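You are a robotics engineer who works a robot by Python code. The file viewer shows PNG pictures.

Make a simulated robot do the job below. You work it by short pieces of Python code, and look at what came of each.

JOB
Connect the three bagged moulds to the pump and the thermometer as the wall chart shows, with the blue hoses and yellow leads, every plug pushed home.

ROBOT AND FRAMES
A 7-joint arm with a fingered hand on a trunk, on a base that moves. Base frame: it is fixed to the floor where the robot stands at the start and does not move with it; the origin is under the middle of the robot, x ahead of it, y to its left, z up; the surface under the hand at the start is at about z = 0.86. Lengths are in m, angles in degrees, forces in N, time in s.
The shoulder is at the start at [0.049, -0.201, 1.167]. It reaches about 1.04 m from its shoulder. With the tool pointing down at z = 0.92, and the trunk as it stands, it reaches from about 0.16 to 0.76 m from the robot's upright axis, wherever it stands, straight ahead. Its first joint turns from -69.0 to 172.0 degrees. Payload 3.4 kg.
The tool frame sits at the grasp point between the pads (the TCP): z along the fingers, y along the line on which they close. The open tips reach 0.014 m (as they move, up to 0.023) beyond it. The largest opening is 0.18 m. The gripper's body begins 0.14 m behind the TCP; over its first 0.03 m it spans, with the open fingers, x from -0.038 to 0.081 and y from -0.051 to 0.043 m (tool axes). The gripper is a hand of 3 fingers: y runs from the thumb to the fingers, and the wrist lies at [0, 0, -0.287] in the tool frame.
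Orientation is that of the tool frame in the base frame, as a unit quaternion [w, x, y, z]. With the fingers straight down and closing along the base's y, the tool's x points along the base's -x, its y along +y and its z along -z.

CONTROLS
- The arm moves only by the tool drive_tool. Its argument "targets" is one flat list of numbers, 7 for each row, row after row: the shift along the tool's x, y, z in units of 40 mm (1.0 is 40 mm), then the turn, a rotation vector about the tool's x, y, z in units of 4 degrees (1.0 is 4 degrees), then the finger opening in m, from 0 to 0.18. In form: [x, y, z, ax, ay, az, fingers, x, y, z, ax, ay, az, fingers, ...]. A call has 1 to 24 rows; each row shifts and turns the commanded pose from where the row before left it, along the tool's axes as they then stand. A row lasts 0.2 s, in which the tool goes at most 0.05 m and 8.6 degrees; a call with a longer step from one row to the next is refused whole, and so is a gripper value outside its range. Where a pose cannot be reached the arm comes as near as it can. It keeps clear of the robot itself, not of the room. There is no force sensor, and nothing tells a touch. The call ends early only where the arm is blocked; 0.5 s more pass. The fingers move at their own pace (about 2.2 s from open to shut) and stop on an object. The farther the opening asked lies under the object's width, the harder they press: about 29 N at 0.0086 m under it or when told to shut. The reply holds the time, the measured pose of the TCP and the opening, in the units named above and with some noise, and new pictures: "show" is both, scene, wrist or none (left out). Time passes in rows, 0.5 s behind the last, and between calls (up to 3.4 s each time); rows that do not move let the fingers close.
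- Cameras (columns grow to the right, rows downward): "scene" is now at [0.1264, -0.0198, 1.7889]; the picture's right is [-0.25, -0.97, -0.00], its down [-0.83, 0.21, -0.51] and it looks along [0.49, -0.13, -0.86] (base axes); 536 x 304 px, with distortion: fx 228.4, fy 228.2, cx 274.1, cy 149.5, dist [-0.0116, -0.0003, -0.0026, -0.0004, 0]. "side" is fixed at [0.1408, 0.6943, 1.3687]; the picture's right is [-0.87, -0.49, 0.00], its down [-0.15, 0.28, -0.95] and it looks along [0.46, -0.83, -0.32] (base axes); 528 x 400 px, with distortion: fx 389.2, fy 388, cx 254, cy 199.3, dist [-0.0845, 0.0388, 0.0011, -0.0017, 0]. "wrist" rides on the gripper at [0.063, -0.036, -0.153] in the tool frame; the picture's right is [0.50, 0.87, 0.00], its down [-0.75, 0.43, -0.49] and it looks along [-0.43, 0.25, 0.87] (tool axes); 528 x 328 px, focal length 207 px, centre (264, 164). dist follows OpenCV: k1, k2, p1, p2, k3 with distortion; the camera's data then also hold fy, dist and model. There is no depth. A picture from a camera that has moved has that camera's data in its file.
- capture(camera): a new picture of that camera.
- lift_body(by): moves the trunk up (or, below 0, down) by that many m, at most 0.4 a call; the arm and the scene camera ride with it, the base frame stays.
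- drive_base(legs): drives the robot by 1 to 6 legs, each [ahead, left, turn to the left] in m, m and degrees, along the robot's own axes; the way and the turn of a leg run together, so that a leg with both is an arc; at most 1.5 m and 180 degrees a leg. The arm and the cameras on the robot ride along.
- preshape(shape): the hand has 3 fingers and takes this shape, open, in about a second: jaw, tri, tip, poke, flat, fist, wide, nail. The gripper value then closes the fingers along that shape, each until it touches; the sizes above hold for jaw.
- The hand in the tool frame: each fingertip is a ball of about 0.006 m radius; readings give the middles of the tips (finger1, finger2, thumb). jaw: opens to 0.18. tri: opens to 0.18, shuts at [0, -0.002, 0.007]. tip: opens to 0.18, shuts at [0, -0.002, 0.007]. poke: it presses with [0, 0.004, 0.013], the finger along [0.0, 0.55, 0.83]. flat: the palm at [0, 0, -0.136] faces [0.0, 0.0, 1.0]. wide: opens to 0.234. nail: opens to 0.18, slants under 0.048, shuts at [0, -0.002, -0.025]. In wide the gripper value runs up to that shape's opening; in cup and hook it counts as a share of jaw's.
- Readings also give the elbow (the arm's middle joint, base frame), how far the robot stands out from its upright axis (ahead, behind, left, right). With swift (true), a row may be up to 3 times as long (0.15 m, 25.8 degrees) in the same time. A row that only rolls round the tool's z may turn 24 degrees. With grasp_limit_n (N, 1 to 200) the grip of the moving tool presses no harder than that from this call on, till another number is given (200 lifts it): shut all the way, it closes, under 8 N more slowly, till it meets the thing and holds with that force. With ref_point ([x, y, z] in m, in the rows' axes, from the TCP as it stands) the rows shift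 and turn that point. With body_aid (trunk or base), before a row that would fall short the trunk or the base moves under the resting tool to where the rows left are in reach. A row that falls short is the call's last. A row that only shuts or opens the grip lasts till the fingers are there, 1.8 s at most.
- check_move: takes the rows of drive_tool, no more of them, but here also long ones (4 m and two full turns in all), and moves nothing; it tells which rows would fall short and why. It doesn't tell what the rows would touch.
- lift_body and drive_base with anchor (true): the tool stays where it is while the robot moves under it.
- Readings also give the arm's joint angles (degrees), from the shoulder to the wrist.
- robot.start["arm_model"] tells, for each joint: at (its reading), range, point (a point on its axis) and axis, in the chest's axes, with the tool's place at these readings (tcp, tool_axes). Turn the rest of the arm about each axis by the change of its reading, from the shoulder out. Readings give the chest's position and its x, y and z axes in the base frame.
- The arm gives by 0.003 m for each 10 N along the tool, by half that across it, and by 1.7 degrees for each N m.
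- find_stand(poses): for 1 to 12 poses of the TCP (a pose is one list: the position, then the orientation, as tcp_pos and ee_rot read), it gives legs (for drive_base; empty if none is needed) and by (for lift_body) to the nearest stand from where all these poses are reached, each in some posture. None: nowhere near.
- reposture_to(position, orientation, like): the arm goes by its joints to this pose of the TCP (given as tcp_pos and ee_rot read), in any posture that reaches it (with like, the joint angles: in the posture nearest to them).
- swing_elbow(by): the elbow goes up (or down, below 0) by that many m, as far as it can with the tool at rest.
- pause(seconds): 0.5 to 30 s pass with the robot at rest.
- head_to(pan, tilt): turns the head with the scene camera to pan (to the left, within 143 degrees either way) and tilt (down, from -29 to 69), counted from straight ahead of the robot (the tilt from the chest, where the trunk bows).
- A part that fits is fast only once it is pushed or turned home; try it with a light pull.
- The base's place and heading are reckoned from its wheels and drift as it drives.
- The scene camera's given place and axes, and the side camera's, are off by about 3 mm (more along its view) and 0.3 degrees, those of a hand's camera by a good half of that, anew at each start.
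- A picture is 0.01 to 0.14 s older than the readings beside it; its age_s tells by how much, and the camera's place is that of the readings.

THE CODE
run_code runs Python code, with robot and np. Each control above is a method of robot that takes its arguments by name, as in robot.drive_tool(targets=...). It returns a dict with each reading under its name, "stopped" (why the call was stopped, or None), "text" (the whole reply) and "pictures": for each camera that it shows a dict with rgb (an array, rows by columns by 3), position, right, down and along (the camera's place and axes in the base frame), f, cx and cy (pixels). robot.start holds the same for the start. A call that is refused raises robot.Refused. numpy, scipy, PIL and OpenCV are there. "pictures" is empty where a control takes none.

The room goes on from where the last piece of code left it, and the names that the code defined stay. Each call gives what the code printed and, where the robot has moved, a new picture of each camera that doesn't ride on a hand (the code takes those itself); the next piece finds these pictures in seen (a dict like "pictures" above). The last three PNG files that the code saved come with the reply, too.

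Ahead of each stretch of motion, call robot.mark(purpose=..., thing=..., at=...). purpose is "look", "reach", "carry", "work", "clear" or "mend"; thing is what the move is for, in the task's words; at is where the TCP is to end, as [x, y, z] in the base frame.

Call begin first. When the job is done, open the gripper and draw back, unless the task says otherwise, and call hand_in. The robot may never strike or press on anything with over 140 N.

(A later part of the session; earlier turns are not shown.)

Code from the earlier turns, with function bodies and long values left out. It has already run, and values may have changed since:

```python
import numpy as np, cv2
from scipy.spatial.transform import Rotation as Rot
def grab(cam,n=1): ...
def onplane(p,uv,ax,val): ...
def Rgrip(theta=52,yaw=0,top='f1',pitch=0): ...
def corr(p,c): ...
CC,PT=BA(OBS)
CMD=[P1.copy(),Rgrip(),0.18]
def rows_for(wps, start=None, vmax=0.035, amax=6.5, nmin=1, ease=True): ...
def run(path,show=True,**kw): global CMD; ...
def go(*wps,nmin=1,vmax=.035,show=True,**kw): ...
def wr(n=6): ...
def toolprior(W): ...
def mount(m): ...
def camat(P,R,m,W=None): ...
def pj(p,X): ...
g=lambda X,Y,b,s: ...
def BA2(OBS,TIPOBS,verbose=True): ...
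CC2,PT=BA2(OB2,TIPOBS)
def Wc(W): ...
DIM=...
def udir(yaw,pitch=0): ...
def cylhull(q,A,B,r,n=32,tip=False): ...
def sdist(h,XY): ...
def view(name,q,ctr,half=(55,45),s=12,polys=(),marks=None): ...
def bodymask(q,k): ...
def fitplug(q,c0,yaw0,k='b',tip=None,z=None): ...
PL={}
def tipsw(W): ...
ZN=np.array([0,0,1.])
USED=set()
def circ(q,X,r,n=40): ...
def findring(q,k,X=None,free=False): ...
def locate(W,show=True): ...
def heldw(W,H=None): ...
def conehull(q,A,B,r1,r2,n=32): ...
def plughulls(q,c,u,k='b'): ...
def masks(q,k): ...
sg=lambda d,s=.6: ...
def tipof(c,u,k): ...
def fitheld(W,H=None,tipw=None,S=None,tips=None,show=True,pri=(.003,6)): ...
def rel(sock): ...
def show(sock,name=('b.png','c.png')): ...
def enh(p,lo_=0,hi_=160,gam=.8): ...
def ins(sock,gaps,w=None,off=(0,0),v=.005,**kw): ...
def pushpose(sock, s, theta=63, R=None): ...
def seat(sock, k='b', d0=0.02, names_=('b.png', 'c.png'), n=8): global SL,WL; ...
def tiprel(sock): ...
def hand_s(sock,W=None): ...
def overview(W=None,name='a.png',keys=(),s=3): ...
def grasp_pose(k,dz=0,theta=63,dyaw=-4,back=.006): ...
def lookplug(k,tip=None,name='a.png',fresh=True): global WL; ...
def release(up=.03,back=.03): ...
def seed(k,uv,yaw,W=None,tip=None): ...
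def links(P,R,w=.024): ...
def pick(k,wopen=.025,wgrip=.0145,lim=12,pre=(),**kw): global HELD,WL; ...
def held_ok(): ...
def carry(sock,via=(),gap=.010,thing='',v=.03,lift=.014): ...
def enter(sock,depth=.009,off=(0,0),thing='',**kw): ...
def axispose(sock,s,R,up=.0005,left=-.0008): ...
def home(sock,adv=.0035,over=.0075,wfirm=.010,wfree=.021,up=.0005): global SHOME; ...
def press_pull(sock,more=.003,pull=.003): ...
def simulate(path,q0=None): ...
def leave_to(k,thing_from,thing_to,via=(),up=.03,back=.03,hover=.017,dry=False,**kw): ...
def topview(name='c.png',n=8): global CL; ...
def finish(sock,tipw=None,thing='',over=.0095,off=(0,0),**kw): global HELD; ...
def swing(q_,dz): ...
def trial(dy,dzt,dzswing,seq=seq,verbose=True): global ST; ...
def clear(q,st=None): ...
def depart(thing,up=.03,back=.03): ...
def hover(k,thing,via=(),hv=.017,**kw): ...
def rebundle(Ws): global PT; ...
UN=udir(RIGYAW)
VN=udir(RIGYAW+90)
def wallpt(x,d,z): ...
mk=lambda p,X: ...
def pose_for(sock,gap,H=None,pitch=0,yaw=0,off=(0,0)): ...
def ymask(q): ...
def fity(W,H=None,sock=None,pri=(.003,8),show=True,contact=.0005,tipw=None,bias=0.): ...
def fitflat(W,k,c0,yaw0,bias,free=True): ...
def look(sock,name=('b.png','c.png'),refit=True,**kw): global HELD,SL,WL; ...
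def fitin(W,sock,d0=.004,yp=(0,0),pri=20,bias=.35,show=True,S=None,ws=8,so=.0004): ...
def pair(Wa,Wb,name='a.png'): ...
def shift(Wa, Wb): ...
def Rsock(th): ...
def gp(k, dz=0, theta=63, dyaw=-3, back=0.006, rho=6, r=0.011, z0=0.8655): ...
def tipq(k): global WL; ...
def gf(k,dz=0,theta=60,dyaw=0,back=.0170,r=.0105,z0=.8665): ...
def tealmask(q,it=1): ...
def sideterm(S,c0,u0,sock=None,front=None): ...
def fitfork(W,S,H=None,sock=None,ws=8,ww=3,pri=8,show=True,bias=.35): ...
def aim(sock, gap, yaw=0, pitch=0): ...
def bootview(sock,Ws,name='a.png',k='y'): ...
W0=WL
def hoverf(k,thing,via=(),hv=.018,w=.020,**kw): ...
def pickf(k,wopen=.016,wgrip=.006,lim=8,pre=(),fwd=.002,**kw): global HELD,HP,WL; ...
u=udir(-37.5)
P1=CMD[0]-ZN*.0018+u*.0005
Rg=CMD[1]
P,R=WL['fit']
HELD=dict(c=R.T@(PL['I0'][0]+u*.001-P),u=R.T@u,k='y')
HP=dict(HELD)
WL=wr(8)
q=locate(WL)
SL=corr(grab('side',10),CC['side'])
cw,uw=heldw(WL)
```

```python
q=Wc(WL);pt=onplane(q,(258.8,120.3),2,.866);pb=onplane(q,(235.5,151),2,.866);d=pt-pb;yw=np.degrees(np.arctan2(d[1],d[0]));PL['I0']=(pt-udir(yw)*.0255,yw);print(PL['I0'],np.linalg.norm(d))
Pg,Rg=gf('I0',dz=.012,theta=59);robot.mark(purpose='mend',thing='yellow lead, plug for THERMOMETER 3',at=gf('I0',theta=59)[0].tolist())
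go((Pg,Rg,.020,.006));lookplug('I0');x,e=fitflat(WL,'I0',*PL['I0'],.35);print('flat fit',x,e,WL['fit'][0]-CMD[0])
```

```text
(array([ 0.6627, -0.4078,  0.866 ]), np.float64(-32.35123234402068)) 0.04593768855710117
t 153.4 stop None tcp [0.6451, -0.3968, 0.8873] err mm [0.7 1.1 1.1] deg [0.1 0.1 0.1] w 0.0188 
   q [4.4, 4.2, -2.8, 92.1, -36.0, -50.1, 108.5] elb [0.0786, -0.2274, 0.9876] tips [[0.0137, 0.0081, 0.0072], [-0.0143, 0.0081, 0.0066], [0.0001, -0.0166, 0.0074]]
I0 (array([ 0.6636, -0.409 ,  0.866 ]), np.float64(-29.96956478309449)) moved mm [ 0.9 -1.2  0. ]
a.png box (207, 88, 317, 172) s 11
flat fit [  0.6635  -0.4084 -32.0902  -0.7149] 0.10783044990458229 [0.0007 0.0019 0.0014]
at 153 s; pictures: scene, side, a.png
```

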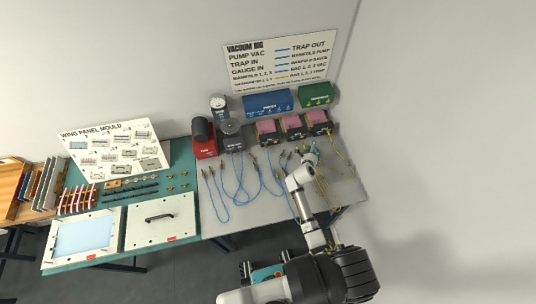

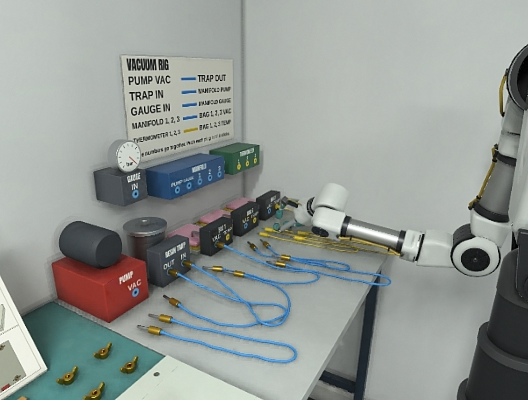

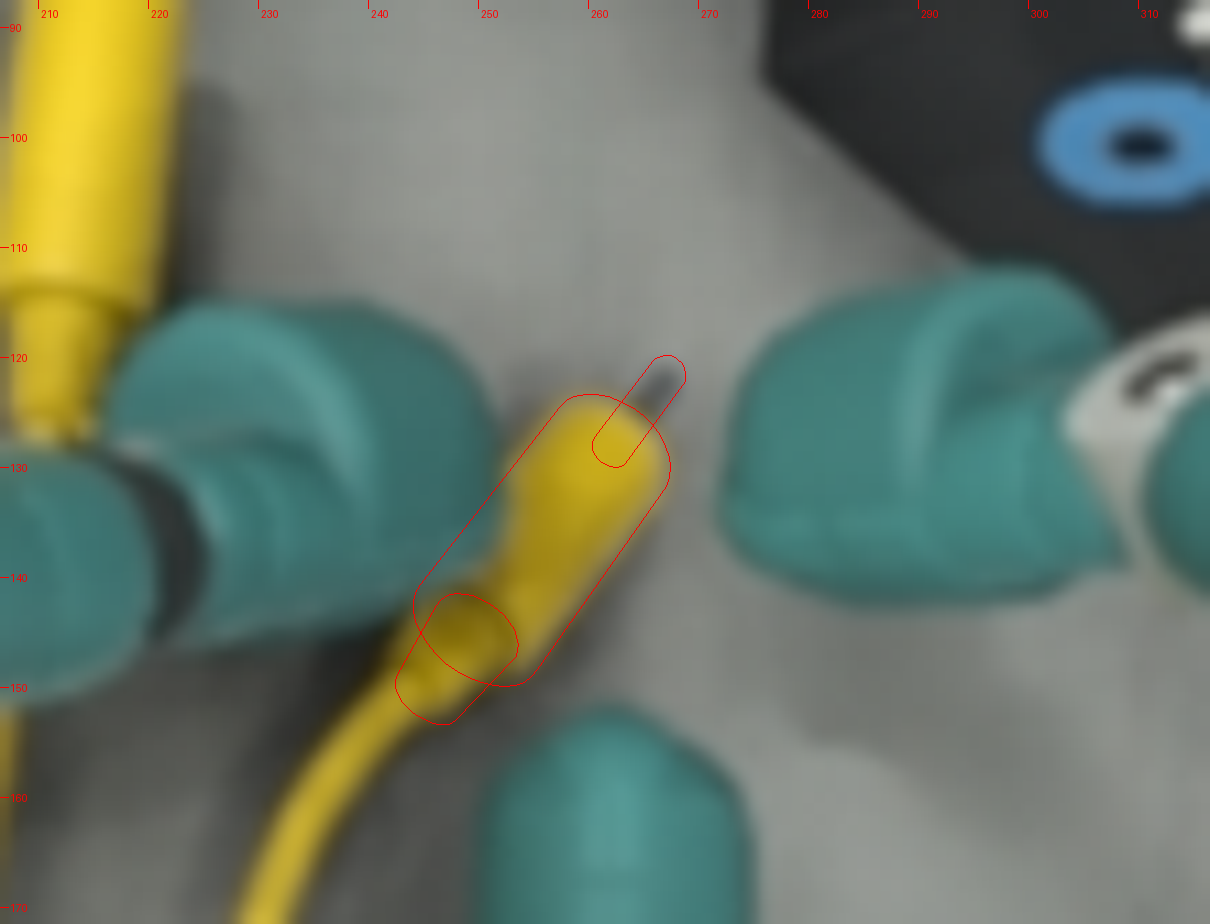

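```python
OFF=np.array([.0012,.0010,.0004])
def gf(k,dz=0,theta=60,dyaw=0,back=.0175,r=.0100,z0=.8661):
    c,yaw=PL[k];u=udir(yaw);R=Rgrip(theta,yaw+dyaw);G=c-back*u
    mid=(np.array([0,-r,.007])+np.array([-.866*r,.5*r,.007]))/2
    return np.array([G[0],G[1],z0+dz])-R@mid-OFF,R
def setoff():
    global OFF
    OFF=.3*np.array([.001,.0012,.0006])+.7*(WL['fit'][0]-WL['cmd'][0]);print('OFF',OFF*1e3)
def pickf(k,wopen=.015,wgrip=.0062,lim=2.5,pre=(),fwd=.0005,**kw):
    global HELD,WL,HP
    kk='y' if k[0] in 'GHI' else 'b';Pg,Rg=gf(k,**kw);c,yaw=PL[k];u=udir(yaw)
    r=run(rows_for(list(pre)+[(Pg+[0,0,.001],Rg,wopen,.007)]),grasp_limit_n=lim)
    if r['tcp_pos'][2]-Pg[2]-OFF[2]>.0045: print('hand stands high');tipq(k);return False
    run([(Pg,Rg,wgrip)]*3);tipq(k)
    P,R=WL['fit'];HELD=dict(c=R.T@(c+u*fwd-P),u=R.T@u,k=kk);HP=dict(HELD);print('held c',(HELD['c']*1e3).round(1),HELD['u'].round(3),'hand z',P[2]);return True
PL['I0']=(np.array([.6632,-.4082,.866]),-33.);setoff()
pickf('I0',theta=59.5)
```

```text
OFF [0.7629 1.6755 1.159 ]
t 154.6 stop None tcp [0.6458, -0.3968, 0.8766] err mm [1.  1.6 2.8] deg [ 0.1 -0.1  0.1] w 0.0133 
   q [4.3, 3.5, -2.2, 89.8, -38.3, -47.7, 110.6] elb [0.08, -0.2208, 0.9881] tips [[0.012, 0.0068, 0.0078], [-0.01, 0.0072, 0.0069], [-0.0002, -0.0133, 0.0071]]
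t 155.5 stop None tcp [0.6465, -0.3984, 0.8742] err mm [1.7 0.  1.4] deg [0.2 0.  0.2] w 0.0115 
   q [4.3, 3.5, -2.2, 89.5, -38.3, -47.5, 110.8] elb [0.08, -0.2208, 0.9881] tips [[0.0067, 0.0026, 0.0056], [-0.0084, 0.0065, 0.0065], [0.0007, -0.0101, 0.0054]]
rings {'b3v': (0.2, 0.1, 1.02), 'b2t': (-0.3, -0.0, 1.0)}
fit-cmd mm [1.1 1.4 1.8] deg [ 0.16 -0.01  0.22]
along [-12.2 -17.  -18.3] left [ 1.1 -9.8  9.1] z [877.8 867.8 868. ]
a.png box (225, 100, 305, 170) s 12
held c [ 2.9  1.7 22.5] [0.439 0.258 0.861] hand z 0.8745646030664401
at 156 s; pictures: scene, side, a.png
```

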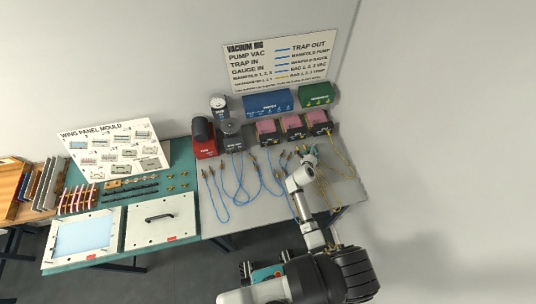

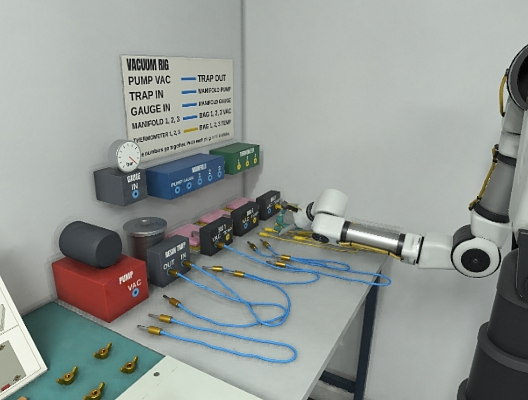

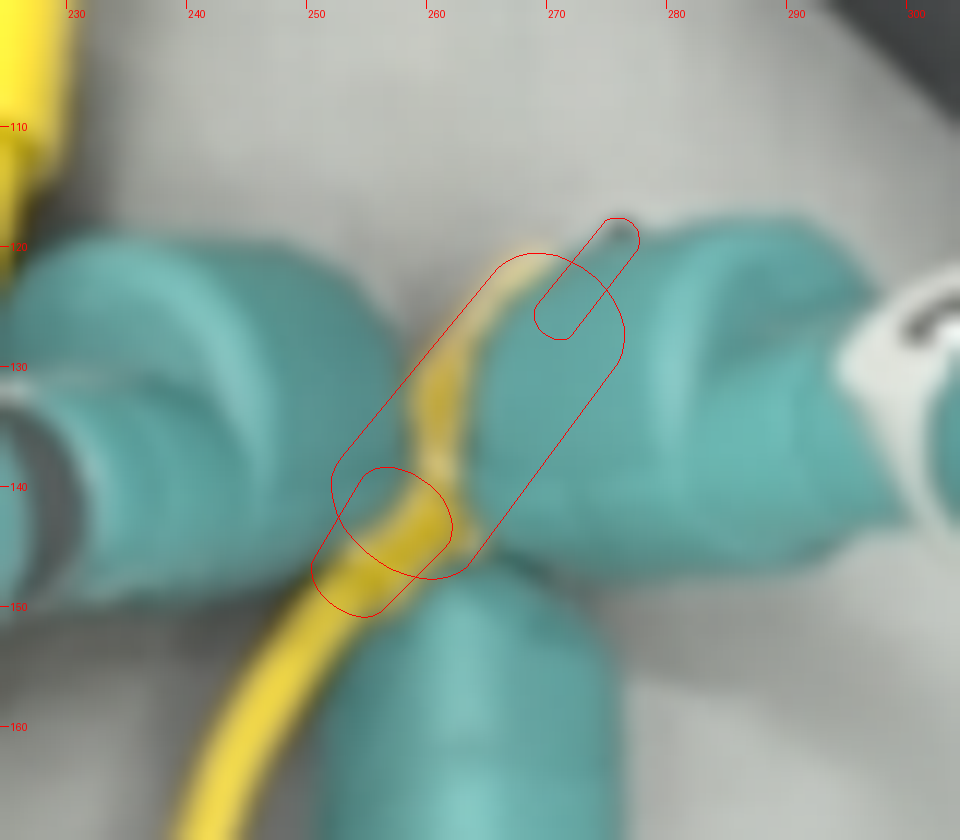

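```python
def liftcheck(sock,thing,dxy=(.002,-.003),h=.022):
    global WL,SL
    robot.mark(purpose='carry',thing=thing,at=pose_for(sock,.01)[0].tolist())
    go((CMD[0]+[0,0,.006],CMD[1],CMD[2],.004),(CMD[0]+[dxy[0],dxy[1],h],CMD[1],CMD[2],.008))
    WL=wr(8);q=locate(WL);cw,uw=heldw(WL);k=HELD['k']
    view('a.png',enh(q,0,200),(265,133),(40,35),14,polys=plughulls(q,cw,uw,k))
liftcheck('t3','yellow lead, plug for THERMOMETER 3')
```

```text
t 157.2 stop None tcp [0.6475, -0.4008, 0.8955] err mm [0.7 0.6 0.7] deg [0.3 0.  0.4] w 0.0109 
   q [4.9, 4.3, -2.6, 92.6, -35.8, -50.7, 108.3] elb [0.0852, -0.2297, 0.9908] tips [[0.0058, 0.0039, 0.0055], [-0.0079, 0.0059, 0.0068], [0.0007, -0.0101, 0.0054]]
rings {'b3v': (0.2, 0.0, 1.02), 'b2t': (-0.1, -0.1, 1.0)}
fit-cmd mm [0.6 1.3 0.8] deg [0.13 0.02 0.2 ]
a.png box (225, 98, 305, 168) s 14
at 157 s; pictures: scene, side, a.png
```

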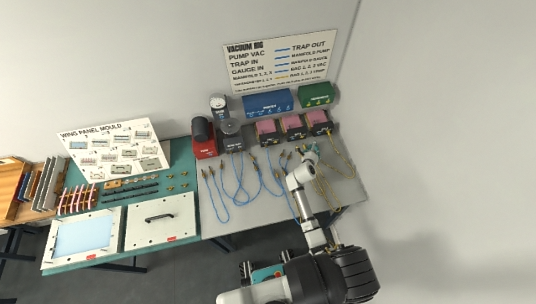

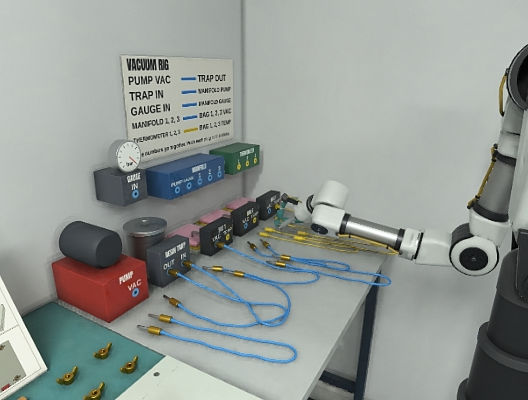

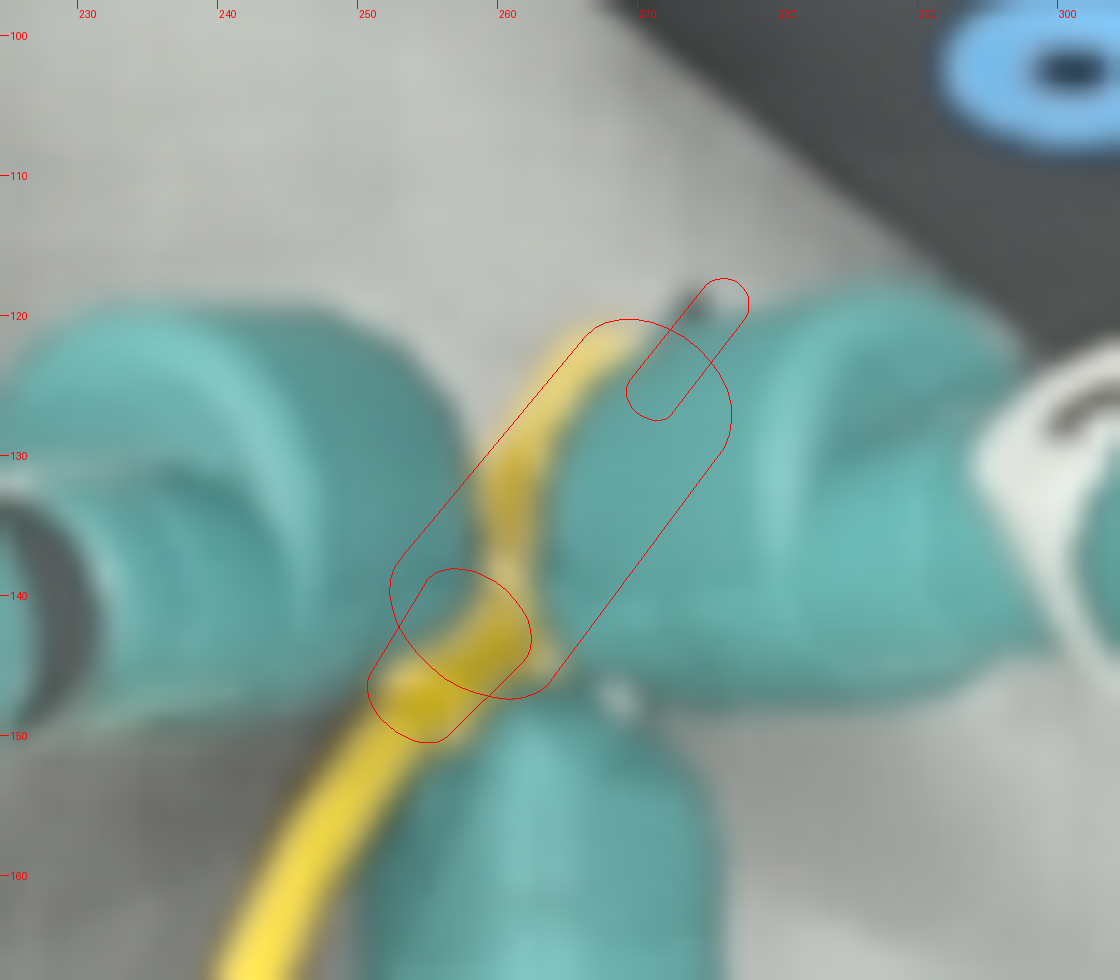

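```python
def tilt(H,pitch=0,yaw=0):
    # turn the held plug about the pinch, in the world as the hand now stands
    P,R=WL['fit'];u=R@H['u'];v=np.cross(ZN,u);v/=np.linalg.norm(v);w=np.cross(u,v);un=u+v*np.radians(yaw)+w*np.radians(pitch);un=R.T@un/np.linalg.norm(un)
    return dict(c=H['c']-H['u']*.018+un*.018,u=un,k=H['k'])
def carry_up(sock,gap=.012,v=.028,dry=False,xmid=None):
    Pp,Rp=pose_for(sock,gap);Pp=Pp-OFF*[0,.7,.7];P0,R0,w=CMD;from scipy.spatial.transform import Slerp
    sl=Slerp([0,1],Rot.from_matrix([R0,Rp]));Pa=Pp-UN*.022-ZN*.002;ctrl=np.array([min(P0[0],.66) if xmid is None else xmid,P0[1]*.55+Pa[1]*.45,Pa[2]-.01])
    wps=[((1-t)**2*P0+2*t*(1-t)*ctrl+t*t*Pa,sl([min(1,t*1.1)]).as_matrix()[0],w,v) for t in np.linspace(0,1,9)[1:]]+[(Pp,Rp,w,.011)]
    path=rows_for(wps);qs_=simulate(path);cs=[clear(x) for x in qs_];print(len(path),'rows',cs[-1],'min y',min(c['ymin'] for c in cs),'max j7',max(x[6] for x in qs_).round())
    print('path',[np.round(p[0],3).tolist() for p in path[::2]])
    if dry or min(c['ymin'] for c in cs)<-.556: return False
    run(path);return True
HELD=tilt(HP,pitch=-3)
if carry_up('t3'):
    look('t3',refit=False);view('a.png',enh(Wc(WL),0,170),(273,121),(18,15),26)
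```

```text
12 rows {'low': 0.249, 'ymin': -0.536, 'elbow': array([ 0.14, -0.45,  1.1 ]), 'q': array([ 19.,  41., -10.,  93.,  20., -44.,  69.])} min y -0.536 max j7 106.0
path [[0.647, -0.406, 0.907], [0.651, -0.425, 0.956], [0.663, -0.448, 1.001], [0.687, -0.477, 1.037], [0.724, -0.509, 1.056], [0.748, -0.515, 1.059]]
t 160.1 stop None tcp [0.7545, -0.5144, 1.062] err mm [1.2 0.8 2.1] deg [0.2 0.1 0.2] w 0.0083 
   q [19.0, 41.5, -10.6, 93.4, 19.7, -44.9, 69.7] elb [0.1422, -0.451, 1.1055] tips [[0.0049, 0.0029, 0.0063], [-0.0067, 0.0052, 0.0061], [0.0, -0.0088, 0.007]]
rings {'t2': (-0.0, 0.2, 1.01), 'b3v': (-0.1, -0.1, 1.0)}
fit-cmd mm [0.4 0.8 1.4] deg [0.2  0.21 0.18]
tip-socket mm: along -11.6 left -0.1 up 0.4 | yaw 0.2 pitch -0.2
b.png box (228, 98, 308, 168) s 14
c.png box (236, 142, 292, 178) s 20
a.png box (255, 106, 291, 136) s 26
at 160 s; pictures: scene, side, b.png, c.png, a.png
```

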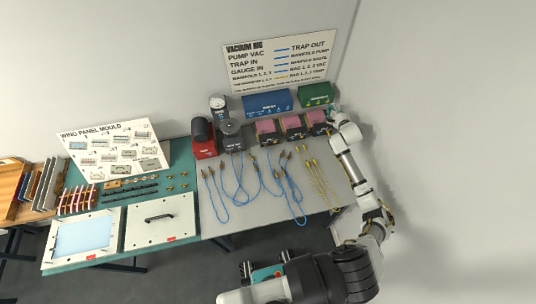

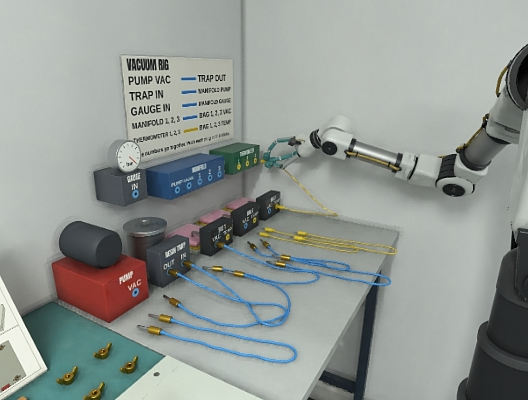

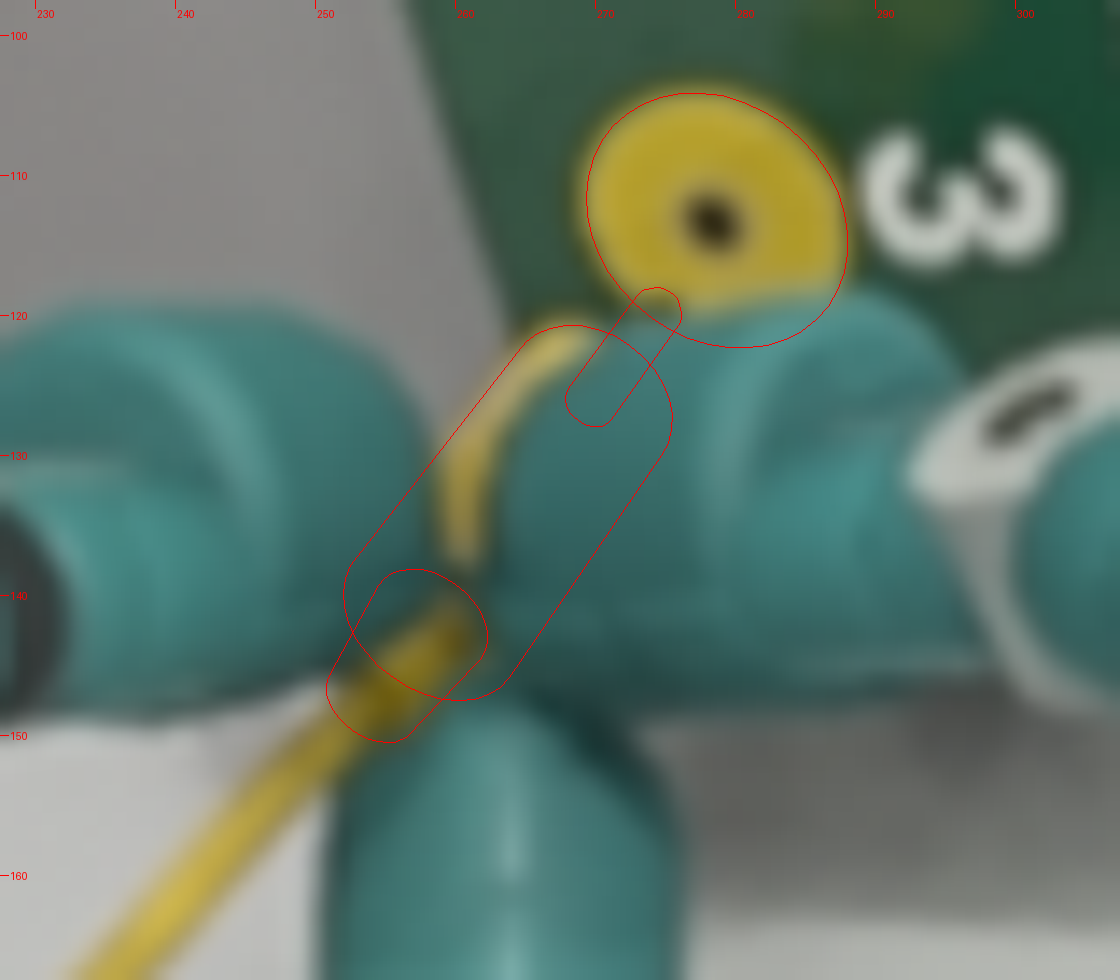

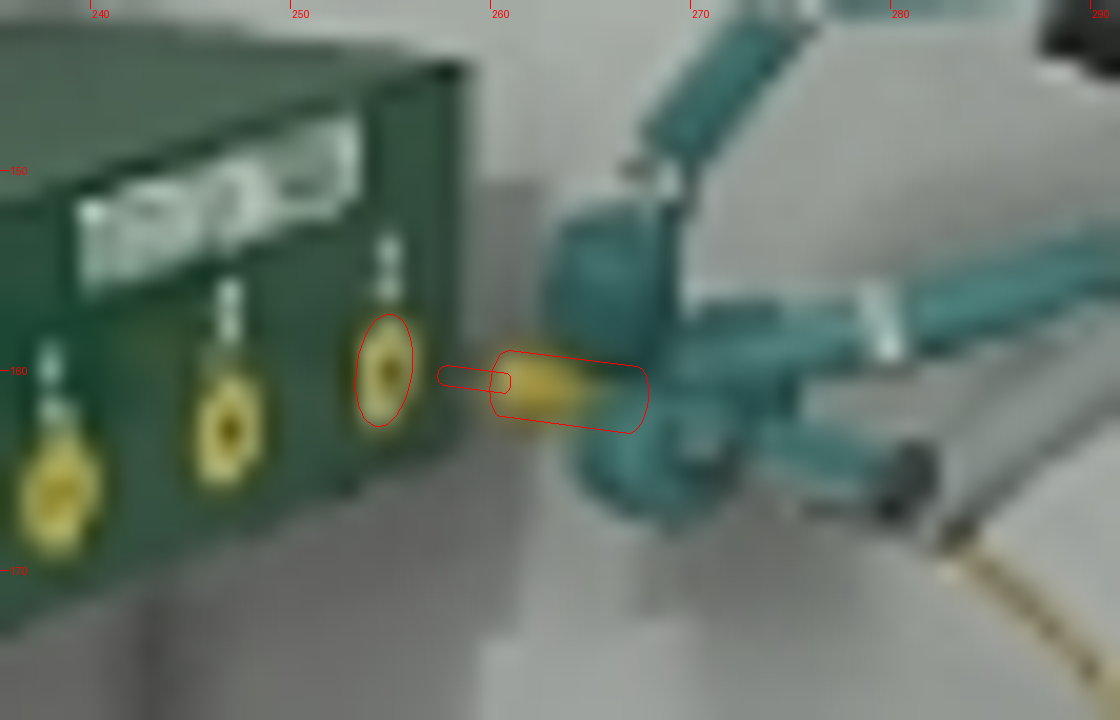

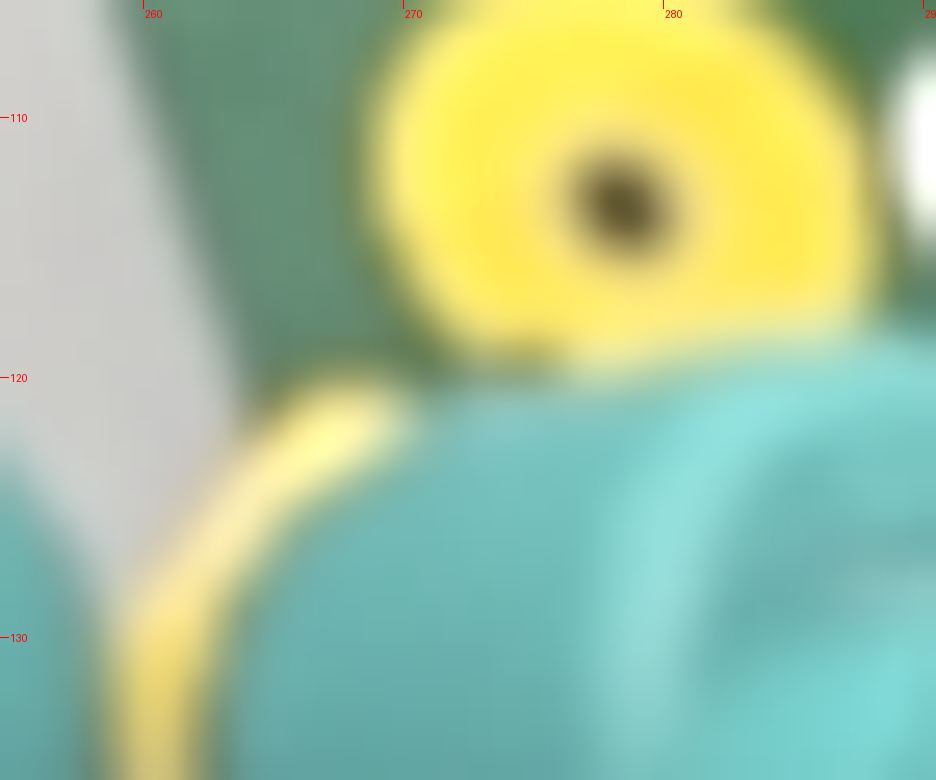

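```python
def blend(A,B,t=.5):
    u=A['u']*(1-t)+B['u']*t;return dict(c=A['c']*(1-t)+B['c']*t,u=u/np.linalg.norm(u),k=A['k'])
H1=dict(HELD);HELD=fitfork(WL,SL,H1,'t3',pri=3);rel('t3');HELD=blend(H1,HELD);d=rel('t3')
def feed(sock,thing,depth=.0042,off=(0,0)):
    global W0
    cw,uw=heldw(WL);d=tipof(cw,uw,HELD['k'])-PT[sock]
    P1=CMD[0]+VN*(off[0]-d@VN)+ZN*(off[1]-d[2])+UN*(-d@UN-.003);P2=P1+UN*(depth+.003)
    robot.mark(purpose='work',thing=thing,at=(P2+UN*(DIM[HELD['k']]['PL']-depth)).tolist())
    W0=WL;go((P1,CMD[1],CMD[2],.005),(P2,CMD[1],CMD[2],.003));USED.add(sock);look(sock,refit=False);pair(W0,WL);tiprel(sock)
if np.hypot(d@VN,d[2])<.002: feed('t3','yellow lead, plug for THERMOMETER 3',off=(.0002,.0003))
```

```text
dx [0.2 0.6 0.2] [ 0.3 -0.3] tip sd [0.67 0.76 0.75] tool c [ 2.8  0.9 23. ] [0.399 0.227 0.888] tips along [-13.5 -17.8 -17.5] dist [10.2  8.7  7.2]
tip-socket mm: along -11.4 left 0.7 up 0.4 | yaw 0.5 pitch -0.5
tip-socket mm: along -11.5 left 0.3 up 0.4 | yaw 0.4 pitch -0.4
t 161.6 stop None tcp [0.7685, -0.5158, 1.0614] err mm [-0.5 -0.2  1.6] deg [0.2 0.2 0. ] w 0.0082 
   q [22.0, 40.6, -12.0, 90.2, 20.1, -44.2, 68.6] elb [0.159, -0.447, 1.1054] tips [[0.0049, 0.0029, 0.0063], [-0.0077, 0.0057, 0.0069], [0.0, -0.0088, 0.007]]
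rings {'t2': (0.1, 0.2, 1.01), 'b3v': (-0.1, -0.1, 1.0)}
fit-cmd mm [-0.4  0.2  1. ] deg [0.19 0.16 0.1 ]
tip-socket mm: along 3.4 left -0.5 up -0.1 | yaw 0.3 pitch -0.3
b.png box (228, 98, 308, 168) s 14
c.png box (236, 142, 292, 178) s 20
tips (along,left,up) mm
 [[-36.7   1.7  10.3]
 [-40.5  -9.    4.1]
 [-40.8   6.7  -0.6]]
at 162 s; pictures: scene, side, b.png, c.png, a.png
```

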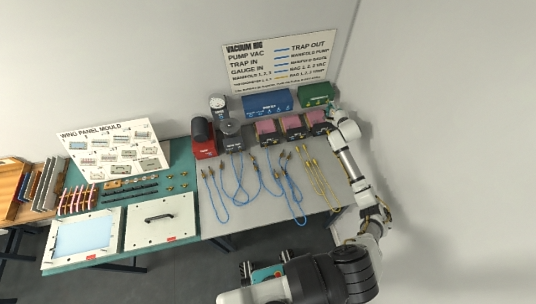

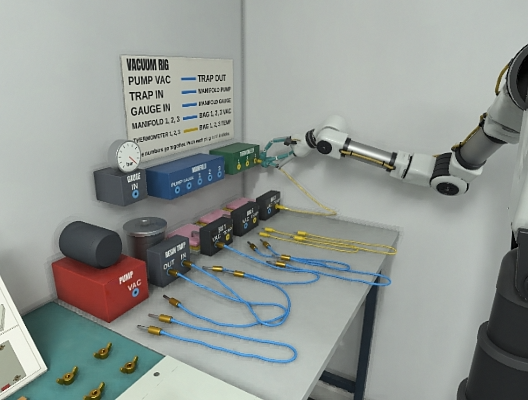

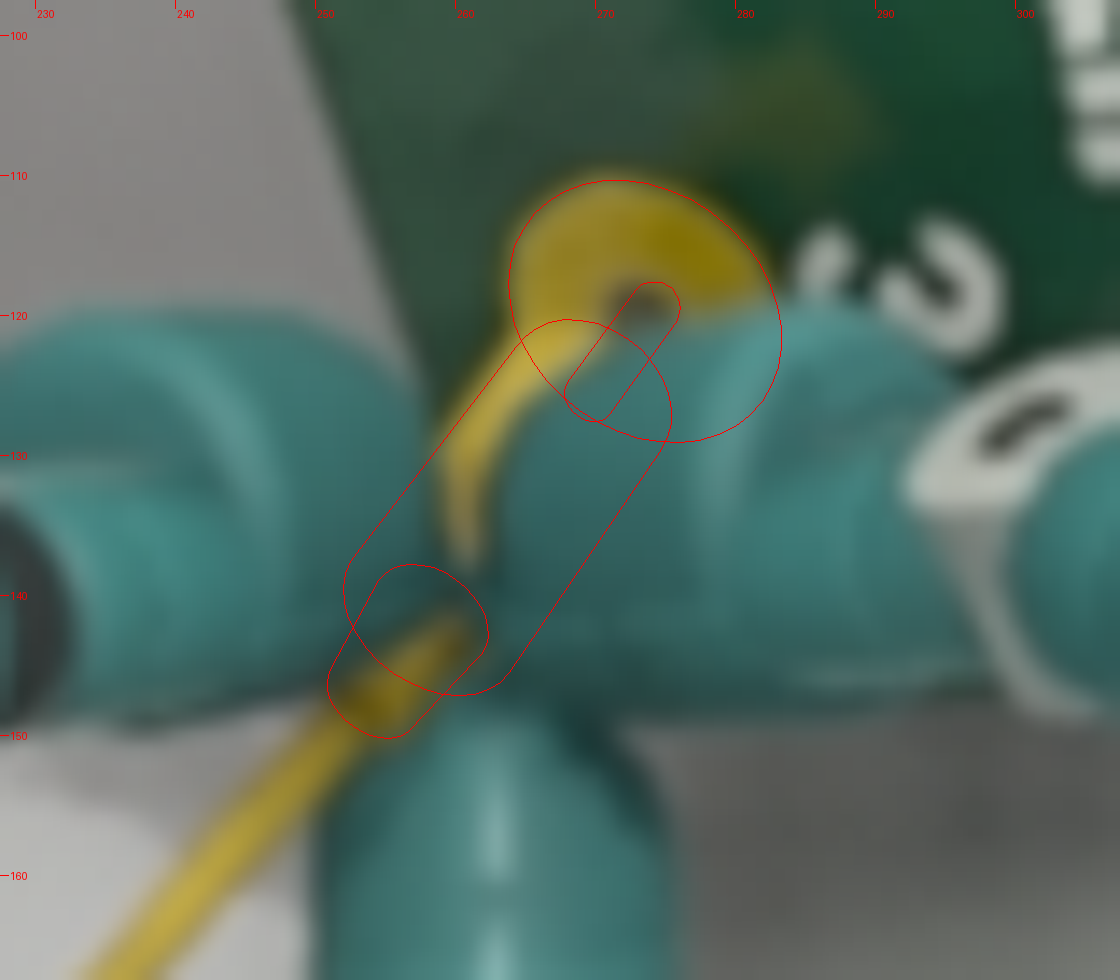

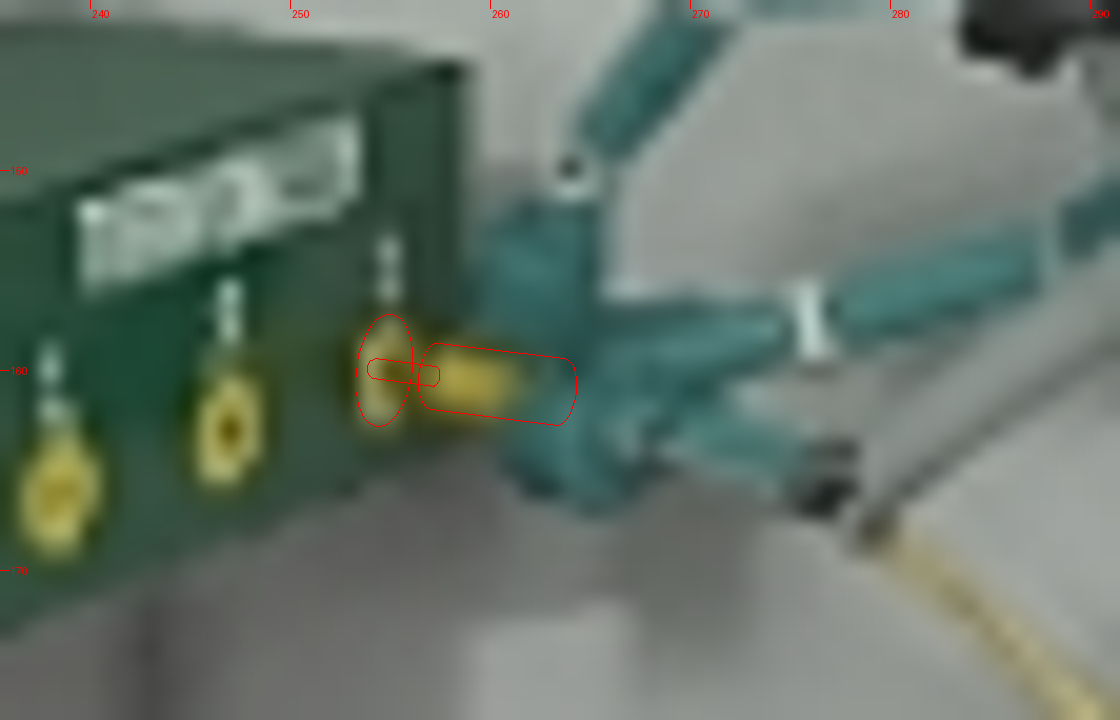

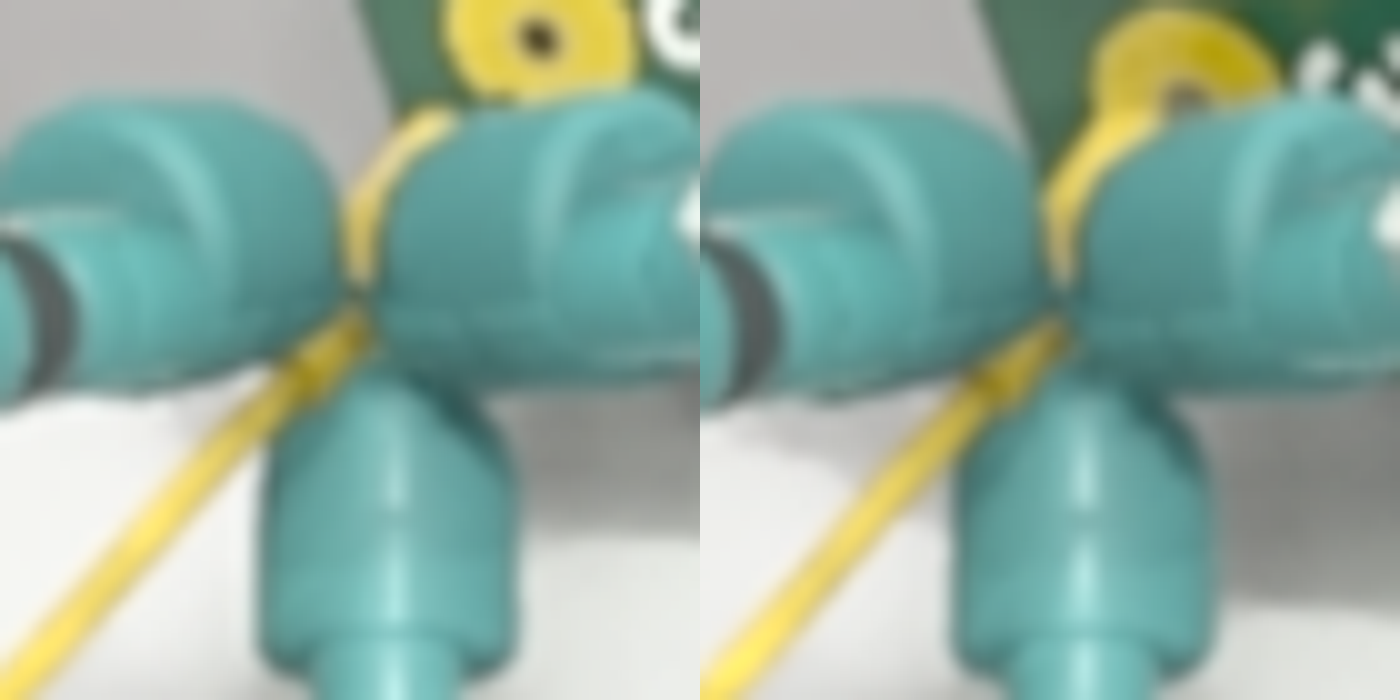

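```python
def shove(sock,over=.0063,lat=(0,.0013),v=.0035):
    # push by the shoulder until the side tips would stand `over` beyond their place at home
    global WL
    k=HELD['k'];t=(tipsw(WL)[1:]-PT[sock]).mean(0);adv=-(DIM[k]['L']+.0015)-t@UN+over+(WL['fit'][0]-CMD[0])@UN*0
    dl=np.clip(lat[0]-t@VN,-.001,.001)*.7;dz=np.clip(lat[1]-t[2],-.001,.001)*.7
    go((CMD[0]+UN*adv*.4+VN*dl+ZN*dz,CMD[1],CMD[2],v),(CMD[0]+UN*adv+VN*dl+ZN*dz,CMD[1],CMD[2],v))
    WL=wr(8);locate(WL);tiprel(sock);print('advance %.1f, arm gives %.1f'%(adv*1e3,-(WL['fit'][0]-CMD[0])@UN*1e3));bootview(sock,[WL],k=k)
shove('t3')
```

```text
t 163.2 stop None tcp [0.7831, -0.5159, 1.0609] err mm [-5.4 -0.6  1.4] deg [-0.   0.3  0.1] w 0.0094 
   q [25.0, 39.4, -13.4, 86.7, 20.1, -43.8, 67.5] elb [0.175, -0.4398, 1.1089] tips [[0.0036, 0.0019, 0.0065], [-0.0094, 0.0055, 0.0064], [0.0, -0.0109, 0.0071]]
rings {'t2': (0.1, 0.1, 1.01), 'b3v': (-0.1, -0.1, 1.0)}
fit-cmd mm [-6.2  0.4  2. ] deg [0.08 0.29 0.07]
tips (along,left,up) mm
 [[-23.6   2.2   9.4]
 [-28.   -9.3   3.8]
 [-27.6   8.9  -1.4]]
advance 19.5, arm gives 6.2
t.png box (231, 118, 281, 168) s 14
at 163 s; pictures: scene, side, t.png, a.png
```

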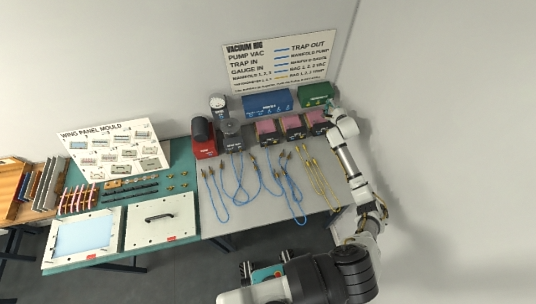

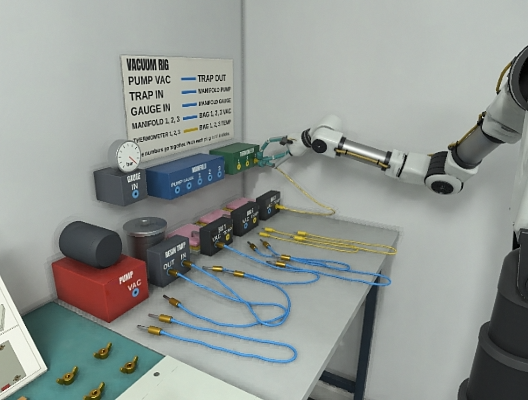

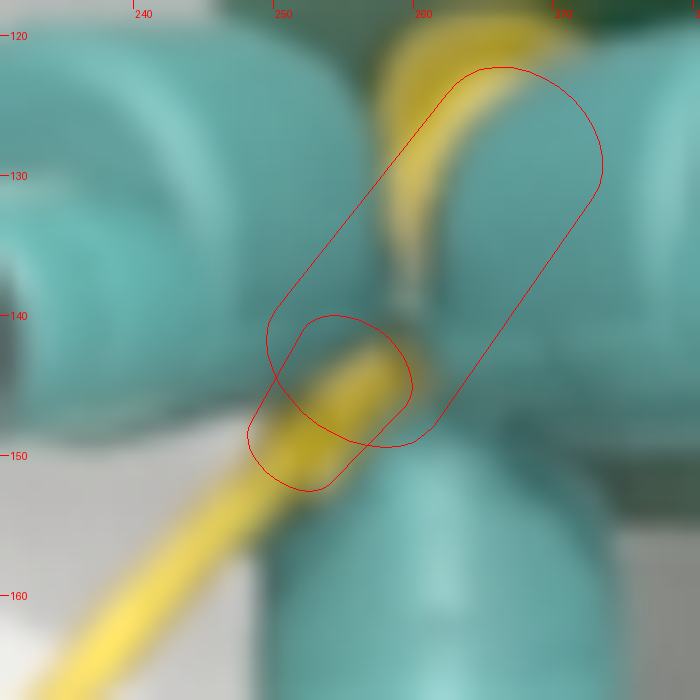

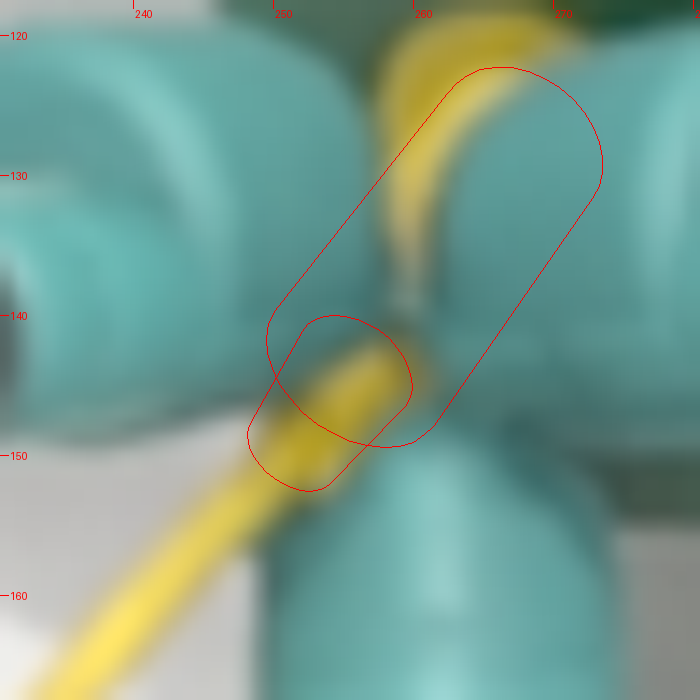

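```python
def pull_go(sock,thing,lim=8,pull=.0035,up=.03,back=.03):
    global WL,SL
    k=HELD['k'];s0=hand_s(sock);bk=-(WL['fit'][0]-CMD[0])@UN+pull
    go((CMD[0]-UN*bk,CMD[1],CMD[2],.005),show=False,grasp_limit_n=lim);WL=wr(6);locate(WL,show=False);W1=WL;print('pull: hand moved %.1f, arm gives %.1f'%(hand_s(sock)-s0,(WL['fit'][0]-CMD[0])@UN*1e3))
    b=depart(thing,up,back)
    if k=='y':
        WL=wr(8);locate(WL,show=False);fitin(WL,sock,.0137,(0,0),pri=.5,so=.0006,show=True)
    else: seat(sock,'b',d0=.03)
    bootview(sock,[W1,WL],k=k);return b
b=pull_go('t3','yellow lead, plug for THERMOMETER 3')
```

```text
pull: hand moved -2.5, arm gives 1.0
depth 13.7 yaw 0.1 pitch -0.2 off [0.1 0.3] sd [0.7 0.5 0.5] rms 0.094
b.png box (223, 99, 303, 169) s 14
c.png box (240, 144, 296, 180) s 20
t.png box (233, 117, 283, 167) s 14
t.png box (233, 117, 283, 167) s 14
at 166 s; pictures: scene, side, c.png, t.png, a.png
```

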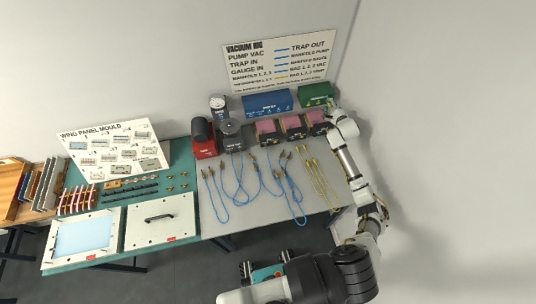

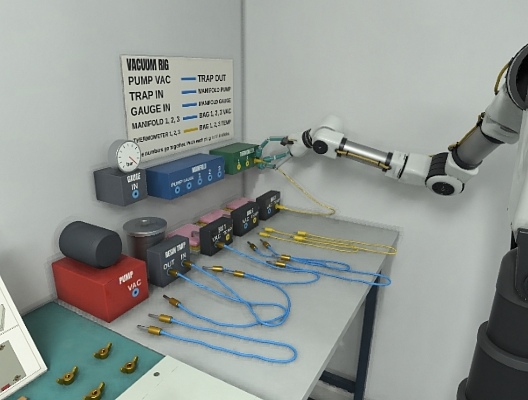

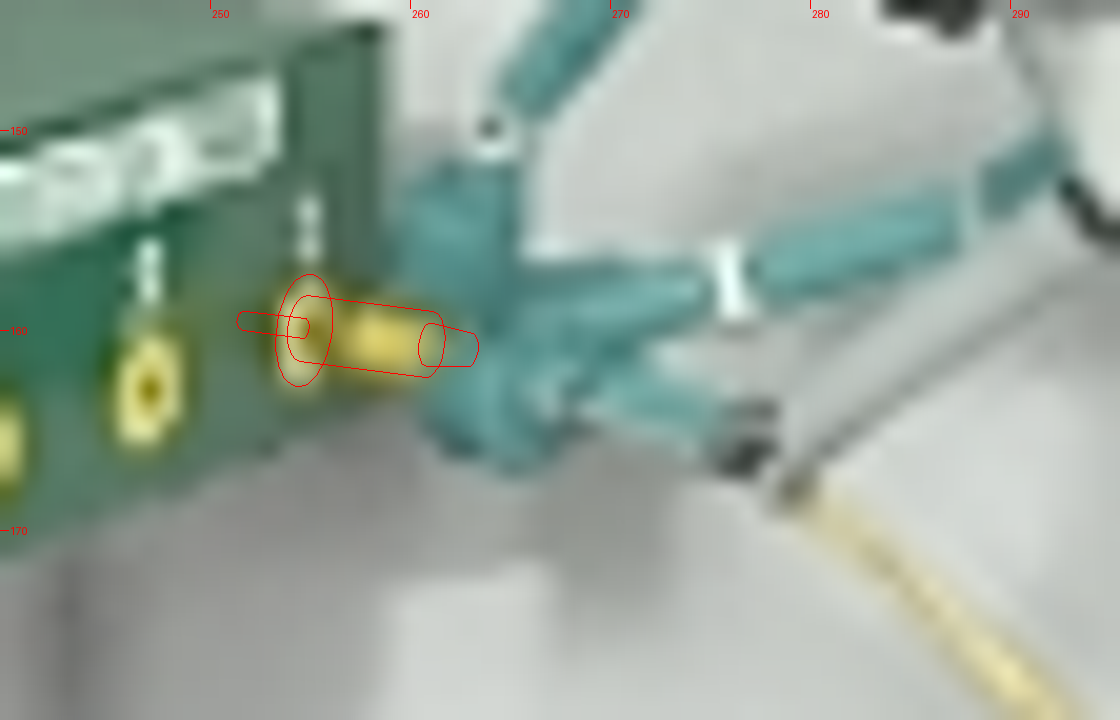

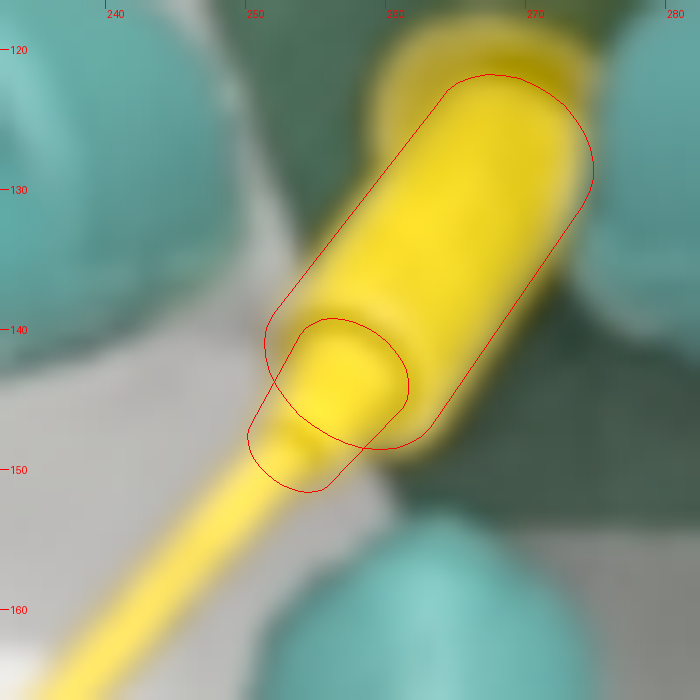

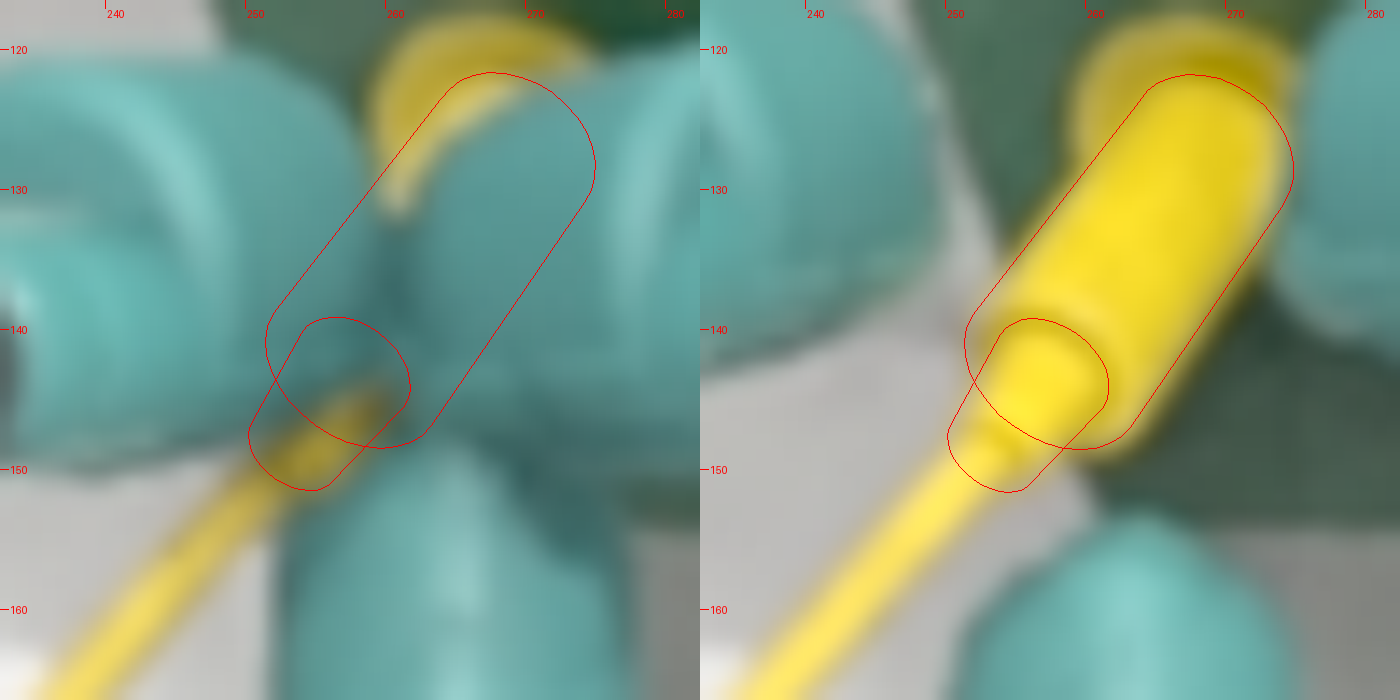

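```python
ROLL=0;OFF=np.array([.001,.0013,.0008])
Pg,Rg=gf('G1',dz=.018);Rm=Rot.from_matrix([b[-1][1],Rg]).mean().as_matrix()
via=b+[(np.array([.715,-.45,1.075]),Rm,.022),(np.array([.665,-.385,1.0]),Rg,.02)]
hoverf('G1','yellow lead, plug for BAG 2 TEMP',via=via)
```

```text
predicted {'low': 0.112, 'ymin': -0.452, 'elbow': array([ 0.04, -0.38,  1.02]), 'q': array([ -2.,  28.,  -8., 102.,  15., -35.,  74.])} min y -0.535 max j7 77.0
t 168.7 stop None tcp [0.6532, -0.3615, 0.8933] err mm [1.1 0.1 2.2] deg [ 0.  -0.3  0.1] w 0.0199 
   q [-2.2, 28.2, -8.3, 101.6, 15.1, -34.7, 73.9] elb [0.0395, -0.3792, 1.0265] tips [[0.0147, 0.0079, 0.0073], [-0.0141, 0.0083, 0.0069], [0.0004, -0.0163, 0.0069]]
G1 (array([ 0.6752, -0.3594,  0.866 ]), np.float64(5.964113563653506)) moved mm [ 1.1 -0.8  0. ]
a.png box (201, 88, 311, 172) s 11
flat fit [ 0.6737 -0.3588  5.6815  2.8445] 0.12411080519815133
b.png box (0, 0, 528, 328) s 3
at 169 s; pictures: scene, side, a.png, b.png
```

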